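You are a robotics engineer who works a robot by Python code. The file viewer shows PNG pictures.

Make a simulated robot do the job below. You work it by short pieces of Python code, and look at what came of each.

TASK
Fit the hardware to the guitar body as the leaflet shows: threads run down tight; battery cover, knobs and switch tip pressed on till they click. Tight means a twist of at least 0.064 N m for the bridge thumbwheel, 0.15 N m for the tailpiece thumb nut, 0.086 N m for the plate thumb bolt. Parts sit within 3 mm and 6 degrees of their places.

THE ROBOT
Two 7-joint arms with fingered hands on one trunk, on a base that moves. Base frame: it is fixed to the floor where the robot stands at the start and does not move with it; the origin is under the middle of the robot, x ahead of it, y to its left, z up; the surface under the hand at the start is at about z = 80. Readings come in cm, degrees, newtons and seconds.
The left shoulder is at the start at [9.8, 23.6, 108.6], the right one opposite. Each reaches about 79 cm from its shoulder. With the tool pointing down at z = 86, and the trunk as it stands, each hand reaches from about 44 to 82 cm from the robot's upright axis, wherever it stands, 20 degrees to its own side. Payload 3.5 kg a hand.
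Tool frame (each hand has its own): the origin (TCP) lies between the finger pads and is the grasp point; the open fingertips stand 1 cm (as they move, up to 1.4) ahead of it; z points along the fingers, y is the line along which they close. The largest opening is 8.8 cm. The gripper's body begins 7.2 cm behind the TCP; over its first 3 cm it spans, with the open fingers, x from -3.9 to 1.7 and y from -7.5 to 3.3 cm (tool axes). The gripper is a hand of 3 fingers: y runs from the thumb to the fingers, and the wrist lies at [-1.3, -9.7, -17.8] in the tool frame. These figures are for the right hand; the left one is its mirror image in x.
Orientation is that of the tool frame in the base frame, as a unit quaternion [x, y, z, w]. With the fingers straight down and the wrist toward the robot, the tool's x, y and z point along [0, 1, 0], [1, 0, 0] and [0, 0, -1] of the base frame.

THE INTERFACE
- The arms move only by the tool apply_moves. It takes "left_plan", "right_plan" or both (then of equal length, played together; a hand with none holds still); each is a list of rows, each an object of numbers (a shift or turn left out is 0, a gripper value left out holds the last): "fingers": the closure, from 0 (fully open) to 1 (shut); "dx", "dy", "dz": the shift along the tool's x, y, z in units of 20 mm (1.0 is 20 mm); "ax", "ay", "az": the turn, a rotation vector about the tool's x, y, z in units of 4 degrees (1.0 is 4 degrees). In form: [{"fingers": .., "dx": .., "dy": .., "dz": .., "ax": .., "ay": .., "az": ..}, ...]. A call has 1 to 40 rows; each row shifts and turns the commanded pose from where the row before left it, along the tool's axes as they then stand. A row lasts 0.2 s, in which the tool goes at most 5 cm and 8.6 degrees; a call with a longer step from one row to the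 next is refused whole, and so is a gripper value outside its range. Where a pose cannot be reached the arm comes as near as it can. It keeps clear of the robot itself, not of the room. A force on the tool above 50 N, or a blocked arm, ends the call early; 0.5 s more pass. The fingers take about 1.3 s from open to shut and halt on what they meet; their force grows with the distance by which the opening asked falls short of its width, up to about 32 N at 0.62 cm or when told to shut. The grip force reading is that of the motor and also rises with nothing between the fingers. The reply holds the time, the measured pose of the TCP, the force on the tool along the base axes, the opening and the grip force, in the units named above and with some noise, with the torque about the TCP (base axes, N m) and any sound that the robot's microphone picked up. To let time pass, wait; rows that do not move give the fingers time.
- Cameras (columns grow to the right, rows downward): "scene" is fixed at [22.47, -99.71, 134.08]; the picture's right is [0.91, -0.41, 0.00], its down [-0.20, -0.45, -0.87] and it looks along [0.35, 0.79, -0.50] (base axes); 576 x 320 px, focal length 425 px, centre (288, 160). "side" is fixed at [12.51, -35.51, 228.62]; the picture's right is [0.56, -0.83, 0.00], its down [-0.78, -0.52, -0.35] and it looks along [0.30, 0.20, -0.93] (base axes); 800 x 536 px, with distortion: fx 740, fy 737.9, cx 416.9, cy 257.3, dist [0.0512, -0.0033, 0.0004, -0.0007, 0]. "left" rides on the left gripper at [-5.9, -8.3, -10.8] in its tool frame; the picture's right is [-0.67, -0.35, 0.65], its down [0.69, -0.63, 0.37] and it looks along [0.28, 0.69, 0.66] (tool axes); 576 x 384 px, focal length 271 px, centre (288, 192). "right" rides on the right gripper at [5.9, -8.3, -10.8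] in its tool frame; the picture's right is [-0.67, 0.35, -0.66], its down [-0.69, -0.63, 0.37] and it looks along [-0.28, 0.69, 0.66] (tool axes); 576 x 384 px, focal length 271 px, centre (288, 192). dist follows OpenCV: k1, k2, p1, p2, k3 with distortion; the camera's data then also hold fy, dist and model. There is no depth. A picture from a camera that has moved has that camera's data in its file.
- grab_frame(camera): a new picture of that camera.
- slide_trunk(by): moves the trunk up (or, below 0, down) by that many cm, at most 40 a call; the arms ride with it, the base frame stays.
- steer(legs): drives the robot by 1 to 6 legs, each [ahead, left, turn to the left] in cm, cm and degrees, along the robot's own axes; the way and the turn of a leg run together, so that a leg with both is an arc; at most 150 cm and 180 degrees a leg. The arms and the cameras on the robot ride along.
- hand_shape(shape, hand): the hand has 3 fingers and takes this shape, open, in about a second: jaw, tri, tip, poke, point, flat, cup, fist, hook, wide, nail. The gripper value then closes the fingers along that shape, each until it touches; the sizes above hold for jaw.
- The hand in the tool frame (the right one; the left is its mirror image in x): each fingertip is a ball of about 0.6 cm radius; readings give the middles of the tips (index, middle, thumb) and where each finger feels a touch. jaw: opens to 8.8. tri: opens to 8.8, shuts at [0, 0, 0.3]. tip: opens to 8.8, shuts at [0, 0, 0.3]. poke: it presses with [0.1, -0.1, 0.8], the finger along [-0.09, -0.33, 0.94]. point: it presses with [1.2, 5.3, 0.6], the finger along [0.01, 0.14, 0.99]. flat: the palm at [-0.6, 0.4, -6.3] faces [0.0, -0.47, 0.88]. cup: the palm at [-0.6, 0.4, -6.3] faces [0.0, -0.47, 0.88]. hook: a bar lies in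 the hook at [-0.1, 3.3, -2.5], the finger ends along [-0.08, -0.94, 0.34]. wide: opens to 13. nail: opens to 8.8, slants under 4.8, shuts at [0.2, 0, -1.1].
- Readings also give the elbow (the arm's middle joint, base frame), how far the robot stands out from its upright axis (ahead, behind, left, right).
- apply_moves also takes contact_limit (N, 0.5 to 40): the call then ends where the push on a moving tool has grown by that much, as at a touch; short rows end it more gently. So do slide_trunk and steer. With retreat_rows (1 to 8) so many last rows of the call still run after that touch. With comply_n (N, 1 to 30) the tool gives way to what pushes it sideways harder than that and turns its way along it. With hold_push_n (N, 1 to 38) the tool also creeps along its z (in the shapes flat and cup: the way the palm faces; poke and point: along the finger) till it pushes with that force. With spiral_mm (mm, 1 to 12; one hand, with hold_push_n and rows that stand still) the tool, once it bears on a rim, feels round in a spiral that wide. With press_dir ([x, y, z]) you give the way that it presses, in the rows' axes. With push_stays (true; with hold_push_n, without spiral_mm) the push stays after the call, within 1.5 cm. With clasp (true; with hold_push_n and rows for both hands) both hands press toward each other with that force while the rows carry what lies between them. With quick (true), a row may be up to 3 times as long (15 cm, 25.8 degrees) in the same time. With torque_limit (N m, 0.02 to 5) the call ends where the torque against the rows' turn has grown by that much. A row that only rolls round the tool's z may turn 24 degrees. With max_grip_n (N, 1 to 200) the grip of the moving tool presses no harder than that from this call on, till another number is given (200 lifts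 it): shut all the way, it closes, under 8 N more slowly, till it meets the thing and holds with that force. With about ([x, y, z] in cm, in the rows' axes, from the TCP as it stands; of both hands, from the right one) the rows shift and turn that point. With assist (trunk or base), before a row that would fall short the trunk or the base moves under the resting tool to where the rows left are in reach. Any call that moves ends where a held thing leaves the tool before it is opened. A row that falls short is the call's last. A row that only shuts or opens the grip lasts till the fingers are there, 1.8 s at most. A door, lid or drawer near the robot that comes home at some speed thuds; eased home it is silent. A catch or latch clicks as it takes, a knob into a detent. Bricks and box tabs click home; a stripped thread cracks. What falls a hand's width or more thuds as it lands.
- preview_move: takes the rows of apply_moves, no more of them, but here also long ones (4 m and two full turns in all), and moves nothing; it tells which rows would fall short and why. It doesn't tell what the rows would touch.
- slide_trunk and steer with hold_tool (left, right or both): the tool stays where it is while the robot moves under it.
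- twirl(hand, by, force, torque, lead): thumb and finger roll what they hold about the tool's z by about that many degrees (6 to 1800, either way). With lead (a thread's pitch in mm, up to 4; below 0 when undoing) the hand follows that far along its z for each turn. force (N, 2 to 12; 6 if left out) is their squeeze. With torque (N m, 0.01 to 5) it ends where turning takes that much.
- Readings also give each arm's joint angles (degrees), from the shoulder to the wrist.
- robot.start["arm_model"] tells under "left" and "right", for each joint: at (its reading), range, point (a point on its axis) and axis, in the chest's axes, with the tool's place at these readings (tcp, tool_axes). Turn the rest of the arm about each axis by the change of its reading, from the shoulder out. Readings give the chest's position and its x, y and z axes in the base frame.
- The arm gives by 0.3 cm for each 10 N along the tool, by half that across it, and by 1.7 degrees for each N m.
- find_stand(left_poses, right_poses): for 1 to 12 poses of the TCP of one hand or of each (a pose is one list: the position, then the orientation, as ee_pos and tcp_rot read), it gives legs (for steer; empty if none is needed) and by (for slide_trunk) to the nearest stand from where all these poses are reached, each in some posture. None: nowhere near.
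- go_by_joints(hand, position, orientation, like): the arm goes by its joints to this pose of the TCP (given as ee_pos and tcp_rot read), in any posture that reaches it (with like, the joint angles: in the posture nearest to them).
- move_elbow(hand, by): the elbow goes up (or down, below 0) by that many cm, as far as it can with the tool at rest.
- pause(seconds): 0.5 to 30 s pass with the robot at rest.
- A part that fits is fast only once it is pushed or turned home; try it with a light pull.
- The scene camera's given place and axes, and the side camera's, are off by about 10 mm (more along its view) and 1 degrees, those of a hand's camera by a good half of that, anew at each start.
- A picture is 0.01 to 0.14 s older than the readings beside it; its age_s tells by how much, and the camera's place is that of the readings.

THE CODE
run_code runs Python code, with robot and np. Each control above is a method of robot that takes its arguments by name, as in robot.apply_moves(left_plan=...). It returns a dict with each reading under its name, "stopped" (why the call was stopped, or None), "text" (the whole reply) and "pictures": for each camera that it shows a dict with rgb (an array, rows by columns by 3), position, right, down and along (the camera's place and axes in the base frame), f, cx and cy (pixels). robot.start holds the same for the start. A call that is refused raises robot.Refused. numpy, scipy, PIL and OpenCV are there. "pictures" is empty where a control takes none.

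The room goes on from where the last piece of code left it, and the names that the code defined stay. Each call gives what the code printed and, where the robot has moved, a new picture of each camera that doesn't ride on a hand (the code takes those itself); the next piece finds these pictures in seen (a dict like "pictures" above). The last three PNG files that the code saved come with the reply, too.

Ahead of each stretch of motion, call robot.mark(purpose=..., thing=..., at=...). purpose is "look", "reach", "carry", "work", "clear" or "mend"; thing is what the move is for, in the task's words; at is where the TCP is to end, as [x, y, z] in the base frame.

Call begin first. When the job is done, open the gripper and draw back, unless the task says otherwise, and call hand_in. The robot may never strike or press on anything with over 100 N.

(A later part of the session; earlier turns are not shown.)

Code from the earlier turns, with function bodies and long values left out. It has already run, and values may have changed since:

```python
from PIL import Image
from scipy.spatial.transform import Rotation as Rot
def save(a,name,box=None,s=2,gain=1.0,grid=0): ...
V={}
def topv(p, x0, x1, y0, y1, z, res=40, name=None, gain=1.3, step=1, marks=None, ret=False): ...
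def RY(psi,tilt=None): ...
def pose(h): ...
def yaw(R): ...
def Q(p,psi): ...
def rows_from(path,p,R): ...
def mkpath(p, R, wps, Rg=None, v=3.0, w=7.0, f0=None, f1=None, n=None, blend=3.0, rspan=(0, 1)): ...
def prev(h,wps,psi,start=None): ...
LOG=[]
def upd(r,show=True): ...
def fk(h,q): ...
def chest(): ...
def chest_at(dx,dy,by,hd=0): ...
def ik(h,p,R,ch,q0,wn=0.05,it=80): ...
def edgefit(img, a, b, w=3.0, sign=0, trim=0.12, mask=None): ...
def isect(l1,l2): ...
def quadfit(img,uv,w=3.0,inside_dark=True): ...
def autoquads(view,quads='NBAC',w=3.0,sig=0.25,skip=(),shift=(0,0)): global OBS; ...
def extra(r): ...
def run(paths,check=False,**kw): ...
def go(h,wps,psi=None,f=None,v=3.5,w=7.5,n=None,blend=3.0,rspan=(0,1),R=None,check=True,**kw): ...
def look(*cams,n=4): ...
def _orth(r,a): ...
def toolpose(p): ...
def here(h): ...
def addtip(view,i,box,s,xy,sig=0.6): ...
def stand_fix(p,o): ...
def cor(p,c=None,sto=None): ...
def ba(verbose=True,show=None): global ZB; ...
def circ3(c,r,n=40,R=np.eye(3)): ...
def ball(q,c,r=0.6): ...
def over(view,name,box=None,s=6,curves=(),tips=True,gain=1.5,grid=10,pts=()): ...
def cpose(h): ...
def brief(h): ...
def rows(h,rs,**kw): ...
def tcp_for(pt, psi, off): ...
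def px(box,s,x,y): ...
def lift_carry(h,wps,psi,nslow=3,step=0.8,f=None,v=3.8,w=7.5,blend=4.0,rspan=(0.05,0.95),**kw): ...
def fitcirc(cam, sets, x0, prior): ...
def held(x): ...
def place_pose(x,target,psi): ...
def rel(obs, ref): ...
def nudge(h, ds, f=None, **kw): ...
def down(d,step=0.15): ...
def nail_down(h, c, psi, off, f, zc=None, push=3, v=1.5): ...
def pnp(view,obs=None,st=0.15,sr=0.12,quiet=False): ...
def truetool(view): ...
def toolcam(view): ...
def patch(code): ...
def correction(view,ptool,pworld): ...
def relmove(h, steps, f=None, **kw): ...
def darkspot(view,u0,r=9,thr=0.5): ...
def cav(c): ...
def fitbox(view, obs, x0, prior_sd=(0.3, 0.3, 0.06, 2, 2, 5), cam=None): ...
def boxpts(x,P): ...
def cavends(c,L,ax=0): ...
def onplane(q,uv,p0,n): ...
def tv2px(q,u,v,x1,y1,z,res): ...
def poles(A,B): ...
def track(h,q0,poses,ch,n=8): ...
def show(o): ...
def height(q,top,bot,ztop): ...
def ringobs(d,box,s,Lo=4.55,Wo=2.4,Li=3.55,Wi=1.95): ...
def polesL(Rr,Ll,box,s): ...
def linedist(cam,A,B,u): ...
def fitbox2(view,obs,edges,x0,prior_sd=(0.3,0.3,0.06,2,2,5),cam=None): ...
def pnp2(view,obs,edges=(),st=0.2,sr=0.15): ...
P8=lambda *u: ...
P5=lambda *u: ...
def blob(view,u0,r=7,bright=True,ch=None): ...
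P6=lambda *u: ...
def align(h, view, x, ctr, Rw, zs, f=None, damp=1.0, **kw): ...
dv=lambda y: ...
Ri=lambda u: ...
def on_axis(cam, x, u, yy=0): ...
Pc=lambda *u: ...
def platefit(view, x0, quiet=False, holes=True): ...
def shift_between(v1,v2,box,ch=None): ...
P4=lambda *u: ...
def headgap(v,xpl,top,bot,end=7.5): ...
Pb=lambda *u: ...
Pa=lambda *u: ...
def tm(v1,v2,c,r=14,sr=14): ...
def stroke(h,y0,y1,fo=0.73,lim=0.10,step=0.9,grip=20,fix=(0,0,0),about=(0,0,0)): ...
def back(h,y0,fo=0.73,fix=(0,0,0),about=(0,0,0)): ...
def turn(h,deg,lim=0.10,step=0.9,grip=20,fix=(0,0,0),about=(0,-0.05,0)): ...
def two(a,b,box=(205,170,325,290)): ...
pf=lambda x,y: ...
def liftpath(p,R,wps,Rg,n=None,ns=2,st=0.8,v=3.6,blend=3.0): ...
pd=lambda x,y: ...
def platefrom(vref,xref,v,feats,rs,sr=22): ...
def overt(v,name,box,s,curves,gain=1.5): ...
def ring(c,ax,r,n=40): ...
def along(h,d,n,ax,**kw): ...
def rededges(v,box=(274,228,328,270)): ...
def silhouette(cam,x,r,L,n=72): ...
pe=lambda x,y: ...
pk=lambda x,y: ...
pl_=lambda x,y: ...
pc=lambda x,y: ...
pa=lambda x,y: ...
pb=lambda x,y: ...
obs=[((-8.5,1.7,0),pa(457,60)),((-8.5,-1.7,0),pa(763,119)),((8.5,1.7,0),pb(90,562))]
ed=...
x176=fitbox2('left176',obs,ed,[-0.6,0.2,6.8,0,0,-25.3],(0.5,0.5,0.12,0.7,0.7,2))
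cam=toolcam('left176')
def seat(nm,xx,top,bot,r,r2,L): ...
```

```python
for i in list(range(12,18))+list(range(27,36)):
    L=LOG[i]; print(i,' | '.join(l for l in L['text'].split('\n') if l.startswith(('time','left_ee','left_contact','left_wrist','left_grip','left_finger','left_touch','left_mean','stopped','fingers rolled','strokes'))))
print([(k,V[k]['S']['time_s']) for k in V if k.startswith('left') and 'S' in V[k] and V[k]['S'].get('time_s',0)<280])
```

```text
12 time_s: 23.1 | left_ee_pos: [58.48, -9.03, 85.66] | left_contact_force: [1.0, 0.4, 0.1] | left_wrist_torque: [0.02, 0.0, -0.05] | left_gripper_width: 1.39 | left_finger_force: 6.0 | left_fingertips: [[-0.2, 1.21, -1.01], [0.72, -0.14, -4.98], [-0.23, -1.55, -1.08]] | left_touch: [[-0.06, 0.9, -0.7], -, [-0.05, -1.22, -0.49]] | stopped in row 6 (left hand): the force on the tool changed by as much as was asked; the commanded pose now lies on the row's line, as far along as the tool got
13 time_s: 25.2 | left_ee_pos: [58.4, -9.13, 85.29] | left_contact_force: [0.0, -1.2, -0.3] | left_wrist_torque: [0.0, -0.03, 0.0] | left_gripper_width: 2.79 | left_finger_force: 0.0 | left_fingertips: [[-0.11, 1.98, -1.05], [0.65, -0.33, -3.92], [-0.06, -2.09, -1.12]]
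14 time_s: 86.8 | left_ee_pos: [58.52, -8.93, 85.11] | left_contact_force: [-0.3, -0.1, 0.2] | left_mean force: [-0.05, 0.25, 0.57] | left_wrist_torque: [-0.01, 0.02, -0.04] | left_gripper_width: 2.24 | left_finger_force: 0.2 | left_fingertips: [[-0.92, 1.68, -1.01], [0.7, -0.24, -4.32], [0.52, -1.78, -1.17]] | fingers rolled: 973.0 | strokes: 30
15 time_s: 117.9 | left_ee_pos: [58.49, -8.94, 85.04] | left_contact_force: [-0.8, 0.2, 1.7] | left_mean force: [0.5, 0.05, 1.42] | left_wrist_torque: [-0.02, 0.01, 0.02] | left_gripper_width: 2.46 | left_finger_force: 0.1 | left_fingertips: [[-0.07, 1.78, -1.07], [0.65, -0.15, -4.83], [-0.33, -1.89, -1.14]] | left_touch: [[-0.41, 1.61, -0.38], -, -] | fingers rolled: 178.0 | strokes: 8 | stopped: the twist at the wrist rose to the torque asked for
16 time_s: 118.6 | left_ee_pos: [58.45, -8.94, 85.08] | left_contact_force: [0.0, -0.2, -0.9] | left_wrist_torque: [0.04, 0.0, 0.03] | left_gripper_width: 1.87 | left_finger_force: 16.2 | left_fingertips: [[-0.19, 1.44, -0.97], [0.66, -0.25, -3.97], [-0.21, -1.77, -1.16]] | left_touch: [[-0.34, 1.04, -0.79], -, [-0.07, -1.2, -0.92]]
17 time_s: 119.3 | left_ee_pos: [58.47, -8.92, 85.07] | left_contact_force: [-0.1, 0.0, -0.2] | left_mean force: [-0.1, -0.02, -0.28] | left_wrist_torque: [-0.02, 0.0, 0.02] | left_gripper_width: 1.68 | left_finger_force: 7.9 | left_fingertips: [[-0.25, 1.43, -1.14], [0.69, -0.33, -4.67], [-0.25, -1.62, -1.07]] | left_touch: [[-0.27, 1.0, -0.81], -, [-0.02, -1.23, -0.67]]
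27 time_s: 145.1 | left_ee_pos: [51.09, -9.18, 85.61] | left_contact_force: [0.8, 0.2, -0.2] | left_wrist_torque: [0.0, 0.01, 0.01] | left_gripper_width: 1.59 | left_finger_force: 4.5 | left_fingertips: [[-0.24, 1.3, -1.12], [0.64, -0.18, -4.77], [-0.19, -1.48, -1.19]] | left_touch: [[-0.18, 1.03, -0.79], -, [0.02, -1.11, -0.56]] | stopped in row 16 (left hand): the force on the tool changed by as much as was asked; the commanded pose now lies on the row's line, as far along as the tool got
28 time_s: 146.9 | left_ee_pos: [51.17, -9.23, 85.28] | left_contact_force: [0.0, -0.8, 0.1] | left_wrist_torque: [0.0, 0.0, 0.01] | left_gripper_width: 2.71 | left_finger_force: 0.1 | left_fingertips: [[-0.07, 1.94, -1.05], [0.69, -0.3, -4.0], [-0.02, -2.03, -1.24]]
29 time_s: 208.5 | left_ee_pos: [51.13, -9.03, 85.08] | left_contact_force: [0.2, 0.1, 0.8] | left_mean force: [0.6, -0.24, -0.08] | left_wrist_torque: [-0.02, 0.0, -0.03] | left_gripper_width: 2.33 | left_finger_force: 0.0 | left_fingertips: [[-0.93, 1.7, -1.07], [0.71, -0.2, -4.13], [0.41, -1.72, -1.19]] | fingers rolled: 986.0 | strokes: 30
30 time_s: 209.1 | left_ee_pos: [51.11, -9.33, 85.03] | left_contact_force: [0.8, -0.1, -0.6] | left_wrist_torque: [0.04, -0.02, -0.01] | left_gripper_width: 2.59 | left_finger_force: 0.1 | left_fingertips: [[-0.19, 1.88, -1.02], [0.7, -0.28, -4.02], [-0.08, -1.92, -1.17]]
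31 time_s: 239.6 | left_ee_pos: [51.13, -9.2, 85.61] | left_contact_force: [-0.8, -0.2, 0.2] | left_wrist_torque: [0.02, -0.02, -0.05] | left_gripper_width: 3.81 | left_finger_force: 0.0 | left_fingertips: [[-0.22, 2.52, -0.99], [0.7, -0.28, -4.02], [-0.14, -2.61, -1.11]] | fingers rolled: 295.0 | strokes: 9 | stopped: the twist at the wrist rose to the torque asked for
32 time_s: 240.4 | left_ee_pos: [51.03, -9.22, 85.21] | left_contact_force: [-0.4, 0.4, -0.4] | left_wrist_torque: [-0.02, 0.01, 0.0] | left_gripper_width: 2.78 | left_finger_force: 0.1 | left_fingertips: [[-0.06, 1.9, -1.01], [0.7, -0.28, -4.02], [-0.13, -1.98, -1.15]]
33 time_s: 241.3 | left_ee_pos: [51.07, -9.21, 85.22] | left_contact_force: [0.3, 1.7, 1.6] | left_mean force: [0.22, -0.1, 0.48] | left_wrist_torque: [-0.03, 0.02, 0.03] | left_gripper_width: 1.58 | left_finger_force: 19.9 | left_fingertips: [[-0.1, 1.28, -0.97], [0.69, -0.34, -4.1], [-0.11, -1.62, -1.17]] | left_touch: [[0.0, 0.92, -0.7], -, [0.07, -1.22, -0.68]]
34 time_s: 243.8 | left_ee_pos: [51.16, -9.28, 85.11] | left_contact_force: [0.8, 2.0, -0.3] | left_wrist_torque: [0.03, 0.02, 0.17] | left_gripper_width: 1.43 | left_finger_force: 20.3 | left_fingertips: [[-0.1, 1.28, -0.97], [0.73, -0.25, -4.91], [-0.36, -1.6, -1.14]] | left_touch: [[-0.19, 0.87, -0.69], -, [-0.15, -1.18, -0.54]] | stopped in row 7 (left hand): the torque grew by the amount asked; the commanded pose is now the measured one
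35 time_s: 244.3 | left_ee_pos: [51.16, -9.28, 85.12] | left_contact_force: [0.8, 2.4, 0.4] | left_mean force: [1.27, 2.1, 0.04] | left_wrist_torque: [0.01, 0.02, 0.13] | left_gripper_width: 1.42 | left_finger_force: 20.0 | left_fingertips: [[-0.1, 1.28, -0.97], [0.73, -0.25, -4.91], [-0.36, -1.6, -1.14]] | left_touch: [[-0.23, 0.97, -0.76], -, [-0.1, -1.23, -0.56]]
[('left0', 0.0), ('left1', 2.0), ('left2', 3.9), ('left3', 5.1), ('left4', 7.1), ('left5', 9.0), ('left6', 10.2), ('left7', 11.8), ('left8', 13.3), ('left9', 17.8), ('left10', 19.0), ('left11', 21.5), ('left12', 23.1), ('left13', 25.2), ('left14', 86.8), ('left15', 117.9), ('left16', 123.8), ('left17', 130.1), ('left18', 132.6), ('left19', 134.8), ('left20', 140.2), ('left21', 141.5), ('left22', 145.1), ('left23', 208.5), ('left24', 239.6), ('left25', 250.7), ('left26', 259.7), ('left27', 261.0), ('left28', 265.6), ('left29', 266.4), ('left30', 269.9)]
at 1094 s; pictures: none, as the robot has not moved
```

```python
for i in list(range(14,22))+list(range(29,38)):
    L=LOG[i]; R=Rot.from_quat(L['left_tcp_rot']).as_matrix(); print(i,'yaw %.1f'%yaw(R),' | '.join(l for l in L['text'].split('\n') if l.startswith(('time','left_ee','left_contact','left_wrist','left_grip','left_finger_f','left_touch','left_mean','stopped','fingers rolled','strokes'))))
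W=Image.new('RGB',(1500,1000))
for i,k in enumerate(['left13','left14','left15','left22','left23','left24']):
    save(V[k],'a.png',(240,190,340,290),5,1.6,10); W.paste(Image.open('a.png'),(500*(i%3),500*(i//3)))
W.save('a.png')
```

```text
14 yaw -30.0 time_s: 86.8 | left_ee_pos: [58.52, -8.93, 85.11] | left_contact_force: [-0.3, -0.1, 0.2] | left_mean force: [-0.05, 0.25, 0.57] | left_wrist_torque: [-0.01, 0.02, -0.04] | left_gripper_width: 2.24 | left_finger_force: 0.2 | fingers rolled: 973.0 | strokes: 30
15 yaw -47.3 time_s: 117.9 | left_ee_pos: [58.49, -8.94, 85.04] | left_contact_force: [-0.8, 0.2, 1.7] | left_mean force: [0.5, 0.05, 1.42] | left_wrist_torque: [-0.02, 0.01, 0.02] | left_gripper_width: 2.46 | left_finger_force: 0.1 | left_touch: [[-0.41, 1.61, -0.38], -, -] | fingers rolled: 178.0 | strokes: 8 | stopped: the twist at the wrist rose to the torque asked for
16 yaw -47.3 time_s: 118.6 | left_ee_pos: [58.45, -8.94, 85.08] | left_contact_force: [0.0, -0.2, -0.9] | left_wrist_torque: [0.04, 0.0, 0.03] | left_gripper_width: 1.87 | left_finger_force: 16.2 | left_touch: [[-0.34, 1.04, -0.79], -, [-0.07, -1.2, -0.92]]
17 yaw -47.3 time_s: 119.3 | left_ee_pos: [58.47, -8.92, 85.07] | left_contact_force: [-0.1, 0.0, -0.2] | left_mean force: [-0.1, -0.02, -0.28] | left_wrist_torque: [-0.02, 0.0, 0.02] | left_gripper_width: 1.68 | left_finger_force: 7.9 | left_touch: [[-0.27, 1.0, -0.81], -, [-0.02, -1.23, -0.67]]
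18 yaw -69.7 time_s: 123.2 | left_ee_pos: [58.4, -8.98, 85.19] | left_contact_force: [-1.5, -0.6, 1.5] | left_wrist_torque: [0.01, -0.02, 0.11] | left_gripper_width: 1.55 | left_finger_force: 17.9 | left_touch: [[-0.08, 1.0, -0.51], -, [-0.25, -1.17, -0.66]]
19 yaw -69.5 time_s: 123.8 | left_ee_pos: [58.4, -8.98, 85.19] | left_contact_force: [-1.0, 0.0, 1.8] | left_mean force: [-1.13, -0.3, 1.18] | left_wrist_torque: [-0.01, -0.02, 0.08] | left_gripper_width: 1.55 | left_finger_force: 18.4 | left_touch: [[-0.14, 1.08, -0.55], -, [-0.36, -1.2, -0.56]]
20 yaw -69.9 time_s: 125.1 | left_ee_pos: [58.43, -8.95, 85.14] | left_contact_force: [0.0, 0.2, -0.4] | left_mean force: [-0.45, -0.39, 0.58] | left_wrist_torque: [0.02, 0.0, -0.02] | left_gripper_width: 2.46 | left_finger_force: 0.1
21 yaw 15.1 time_s: 130.1 | left_ee_pos: [47.95, 39.14, 84.63] | left_contact_force: [-0.4, -0.8, -0.2] | left_wrist_torque: [0.0, -0.03, -0.02] | left_gripper_width: 3.2 | left_finger_force: 0.1
29 yaw -20.0 time_s: 208.5 | left_ee_pos: [51.13, -9.03, 85.08] | left_contact_force: [0.2, 0.1, 0.8] | left_mean force: [0.6, -0.24, -0.08] | left_wrist_torque: [-0.02, 0.0, -0.03] | left_gripper_width: 2.33 | left_finger_force: 0.0 | fingers rolled: 986.0 | strokes: 30
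30 yaw -20.0 time_s: 209.1 | left_ee_pos: [51.11, -9.33, 85.03] | left_contact_force: [0.8, -0.1, -0.6] | left_wrist_torque: [0.04, -0.02, -0.01] | left_gripper_width: 2.59 | left_finger_force: 0.1
31 yaw -21.8 time_s: 239.6 | left_ee_pos: [51.13, -9.2, 85.61] | left_contact_force: [-0.8, -0.2, 0.2] | left_wrist_torque: [0.02, -0.02, -0.05] | left_gripper_width: 3.81 | left_finger_force: 0.0 | fingers rolled: 295.0 | strokes: 9 | stopped: the twist at the wrist rose to the torque asked for
32 yaw -21.8 time_s: 240.4 | left_ee_pos: [51.03, -9.22, 85.21] | left_contact_force: [-0.4, 0.4, -0.4] | left_wrist_torque: [-0.02, 0.01, 0.0] | left_gripper_width: 2.78 | left_finger_force: 0.1
33 yaw -21.6 time_s: 241.3 | left_ee_pos: [51.07, -9.21, 85.22] | left_contact_force: [0.3, 1.7, 1.6] | left_mean force: [0.22, -0.1, 0.48] | left_wrist_torque: [-0.03, 0.02, 0.03] | left_gripper_width: 1.58 | left_finger_force: 19.9 | left_touch: [[0.0, 0.92, -0.7], -, [0.07, -1.22, -0.68]]
34 yaw -31.2 time_s: 243.8 | left_ee_pos: [51.16, -9.28, 85.11] | left_contact_force: [0.8, 2.0, -0.3] | left_wrist_torque: [0.03, 0.02, 0.17] | left_gripper_width: 1.43 | left_finger_force: 20.3 | left_touch: [[-0.19, 0.87, -0.69], -, [-0.15, -1.18, -0.54]] | stopped in row 7 (left hand): the torque grew by the amount asked; the commanded pose is now the measured one
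35 yaw -31.1 time_s: 244.3 | left_ee_pos: [51.16, -9.28, 85.12] | left_contact_force: [0.8, 2.4, 0.4] | left_mean force: [1.27, 2.1, 0.04] | left_wrist_torque: [0.01, 0.02, 0.13] | left_gripper_width: 1.42 | left_finger_force: 20.0 | left_touch: [[-0.23, 0.97, -0.76], -, [-0.1, -1.23, -0.56]]
36 yaw -31.3 time_s: 245.8 | left_ee_pos: [51.2, -9.29, 85.08] | left_contact_force: [0.0, 0.3, 0.3] | left_mean force: [0.25, 0.55, 0.05] | left_wrist_torque: [0.01, 0.0, 0.0] | left_gripper_width: 2.56 | left_finger_force: 0.0
37 yaw -80.7 time_s: 249.8 | left_ee_pos: [49.45, 27.53, 86.89] | left_contact_force: [0.3, -0.4, 0.4] | left_wrist_torque: [-0.02, 0.01, 0.01] | left_gripper_width: 6.1 | left_finger_force: 0.1
at 1094 s; pictures: a.png
```

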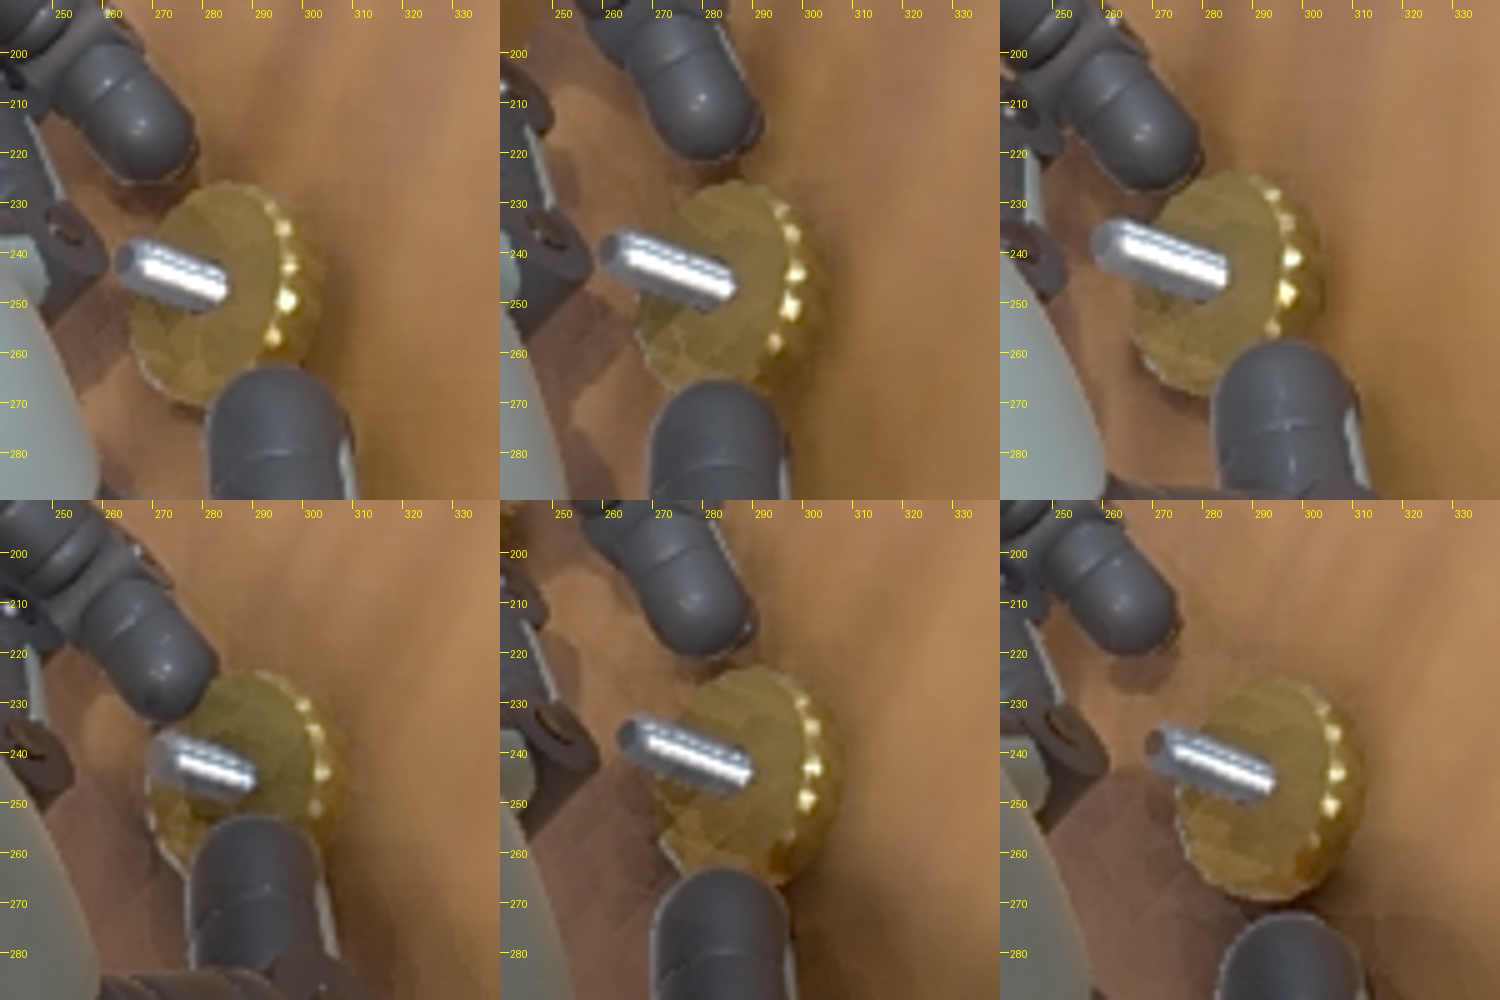

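```python
vs=look('side','scene','left','right',n=8)
save(V[vs[0]],'a.png',(285,160,525,400),5,1.3,0)
save(V[vs[2]],'b.png',None,2,1.3,0)
save(V[vs[0]],'c.png',None,1.5,1.2,0)
brief('left'); brief('right')
```

```text
views ['side177', 'scene177', 'left177', 'right177']
left t=1093.6 pos [50.03 24.12 99.94] (read [49.94, 24.15, 100.0] ) yaw -15.1 tilt [ 0.2 -0.2] F [0.6, 0.3, 0.7] T [0.01, 0.0, -0.02] w 8.66 grip 0.1 tips [[-0.66, 5.03, 0.19], [0.74, 4.98, 0.3], [0.01, -5.04, 0.11]] q [52, 82, 12, 108, 126, -119, 58] el [22.0, 39.0, 99.0]
right t=1093.6 pos [ 51.83 -44.1   97.88] (read [51.86, -44.02, 97.87] ) yaw 9.7 tilt [-0.1  0.3] F [-0.8, 0.0, 0.6] T [0.01, 0.01, 0.03] w 8.28 grip 0.0 tips [[0.69, 4.89, 0.18], [-0.85, 5.07, 0.36], [-0.04, -5.01, 0.03]] q [110, 102, -69, 117, 116, -80, 58] el [20.0, -64.0, 110.0]
at 1094 s; pictures: a.png, b.png, c.png
```

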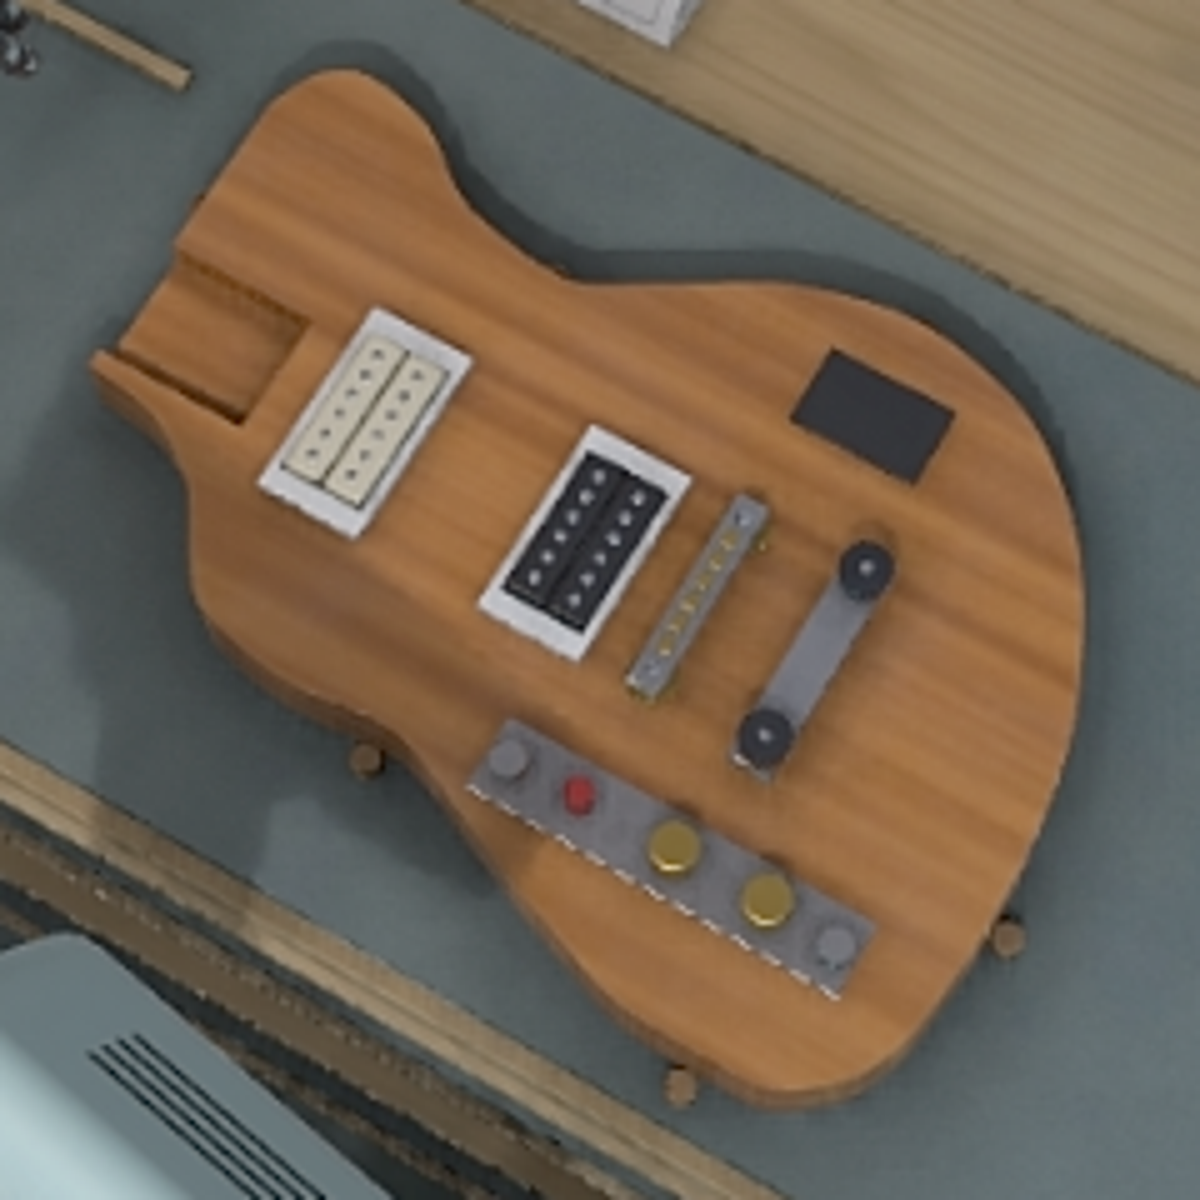

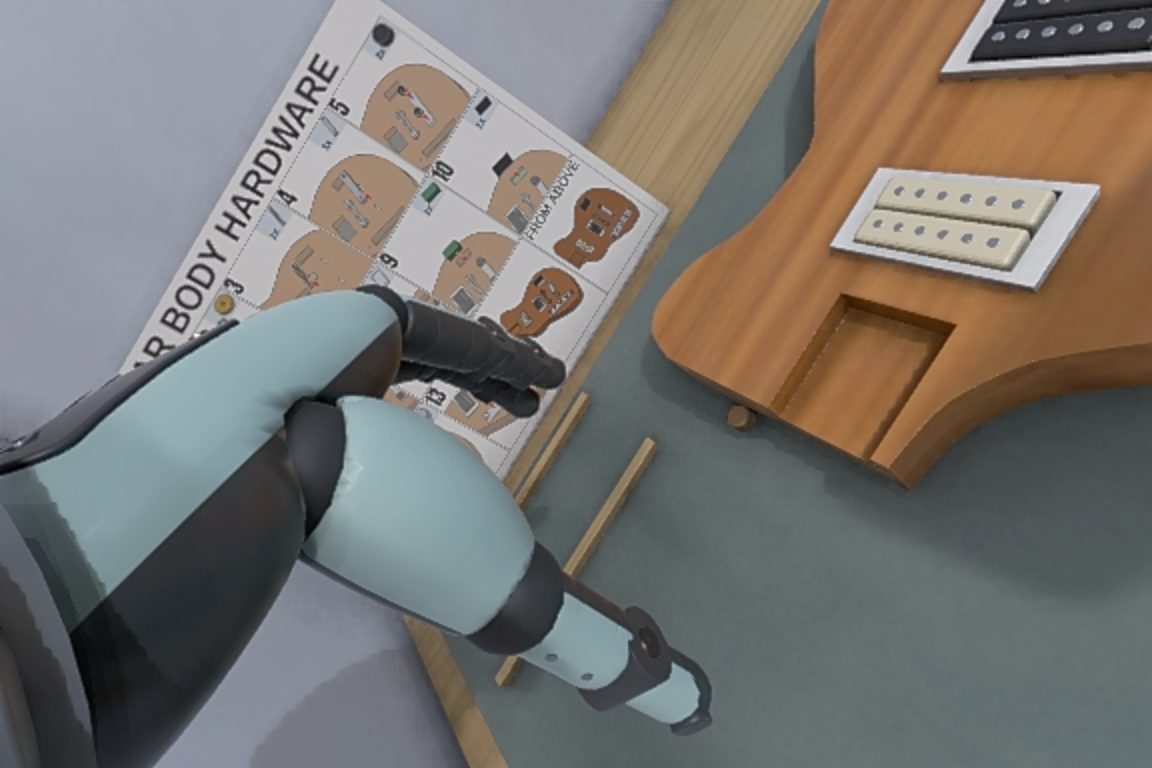

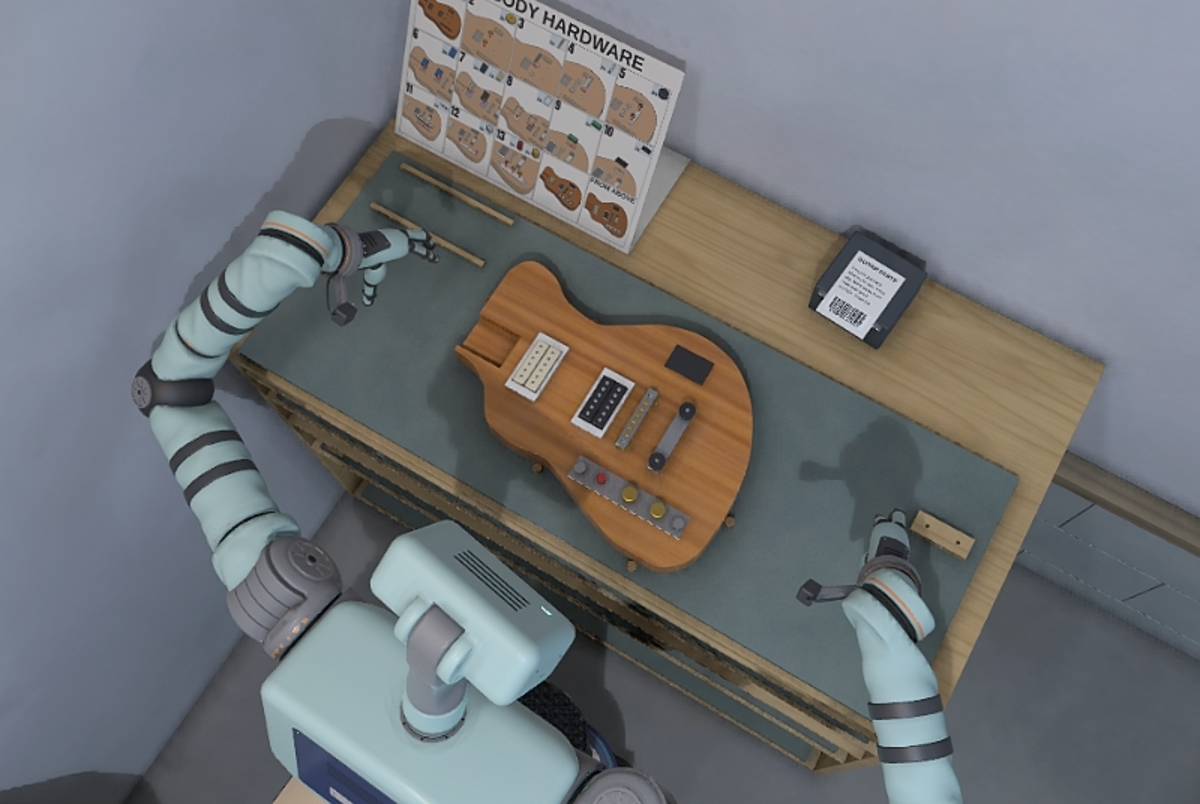

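Request:
hand_in()

```text
Handed in.
```

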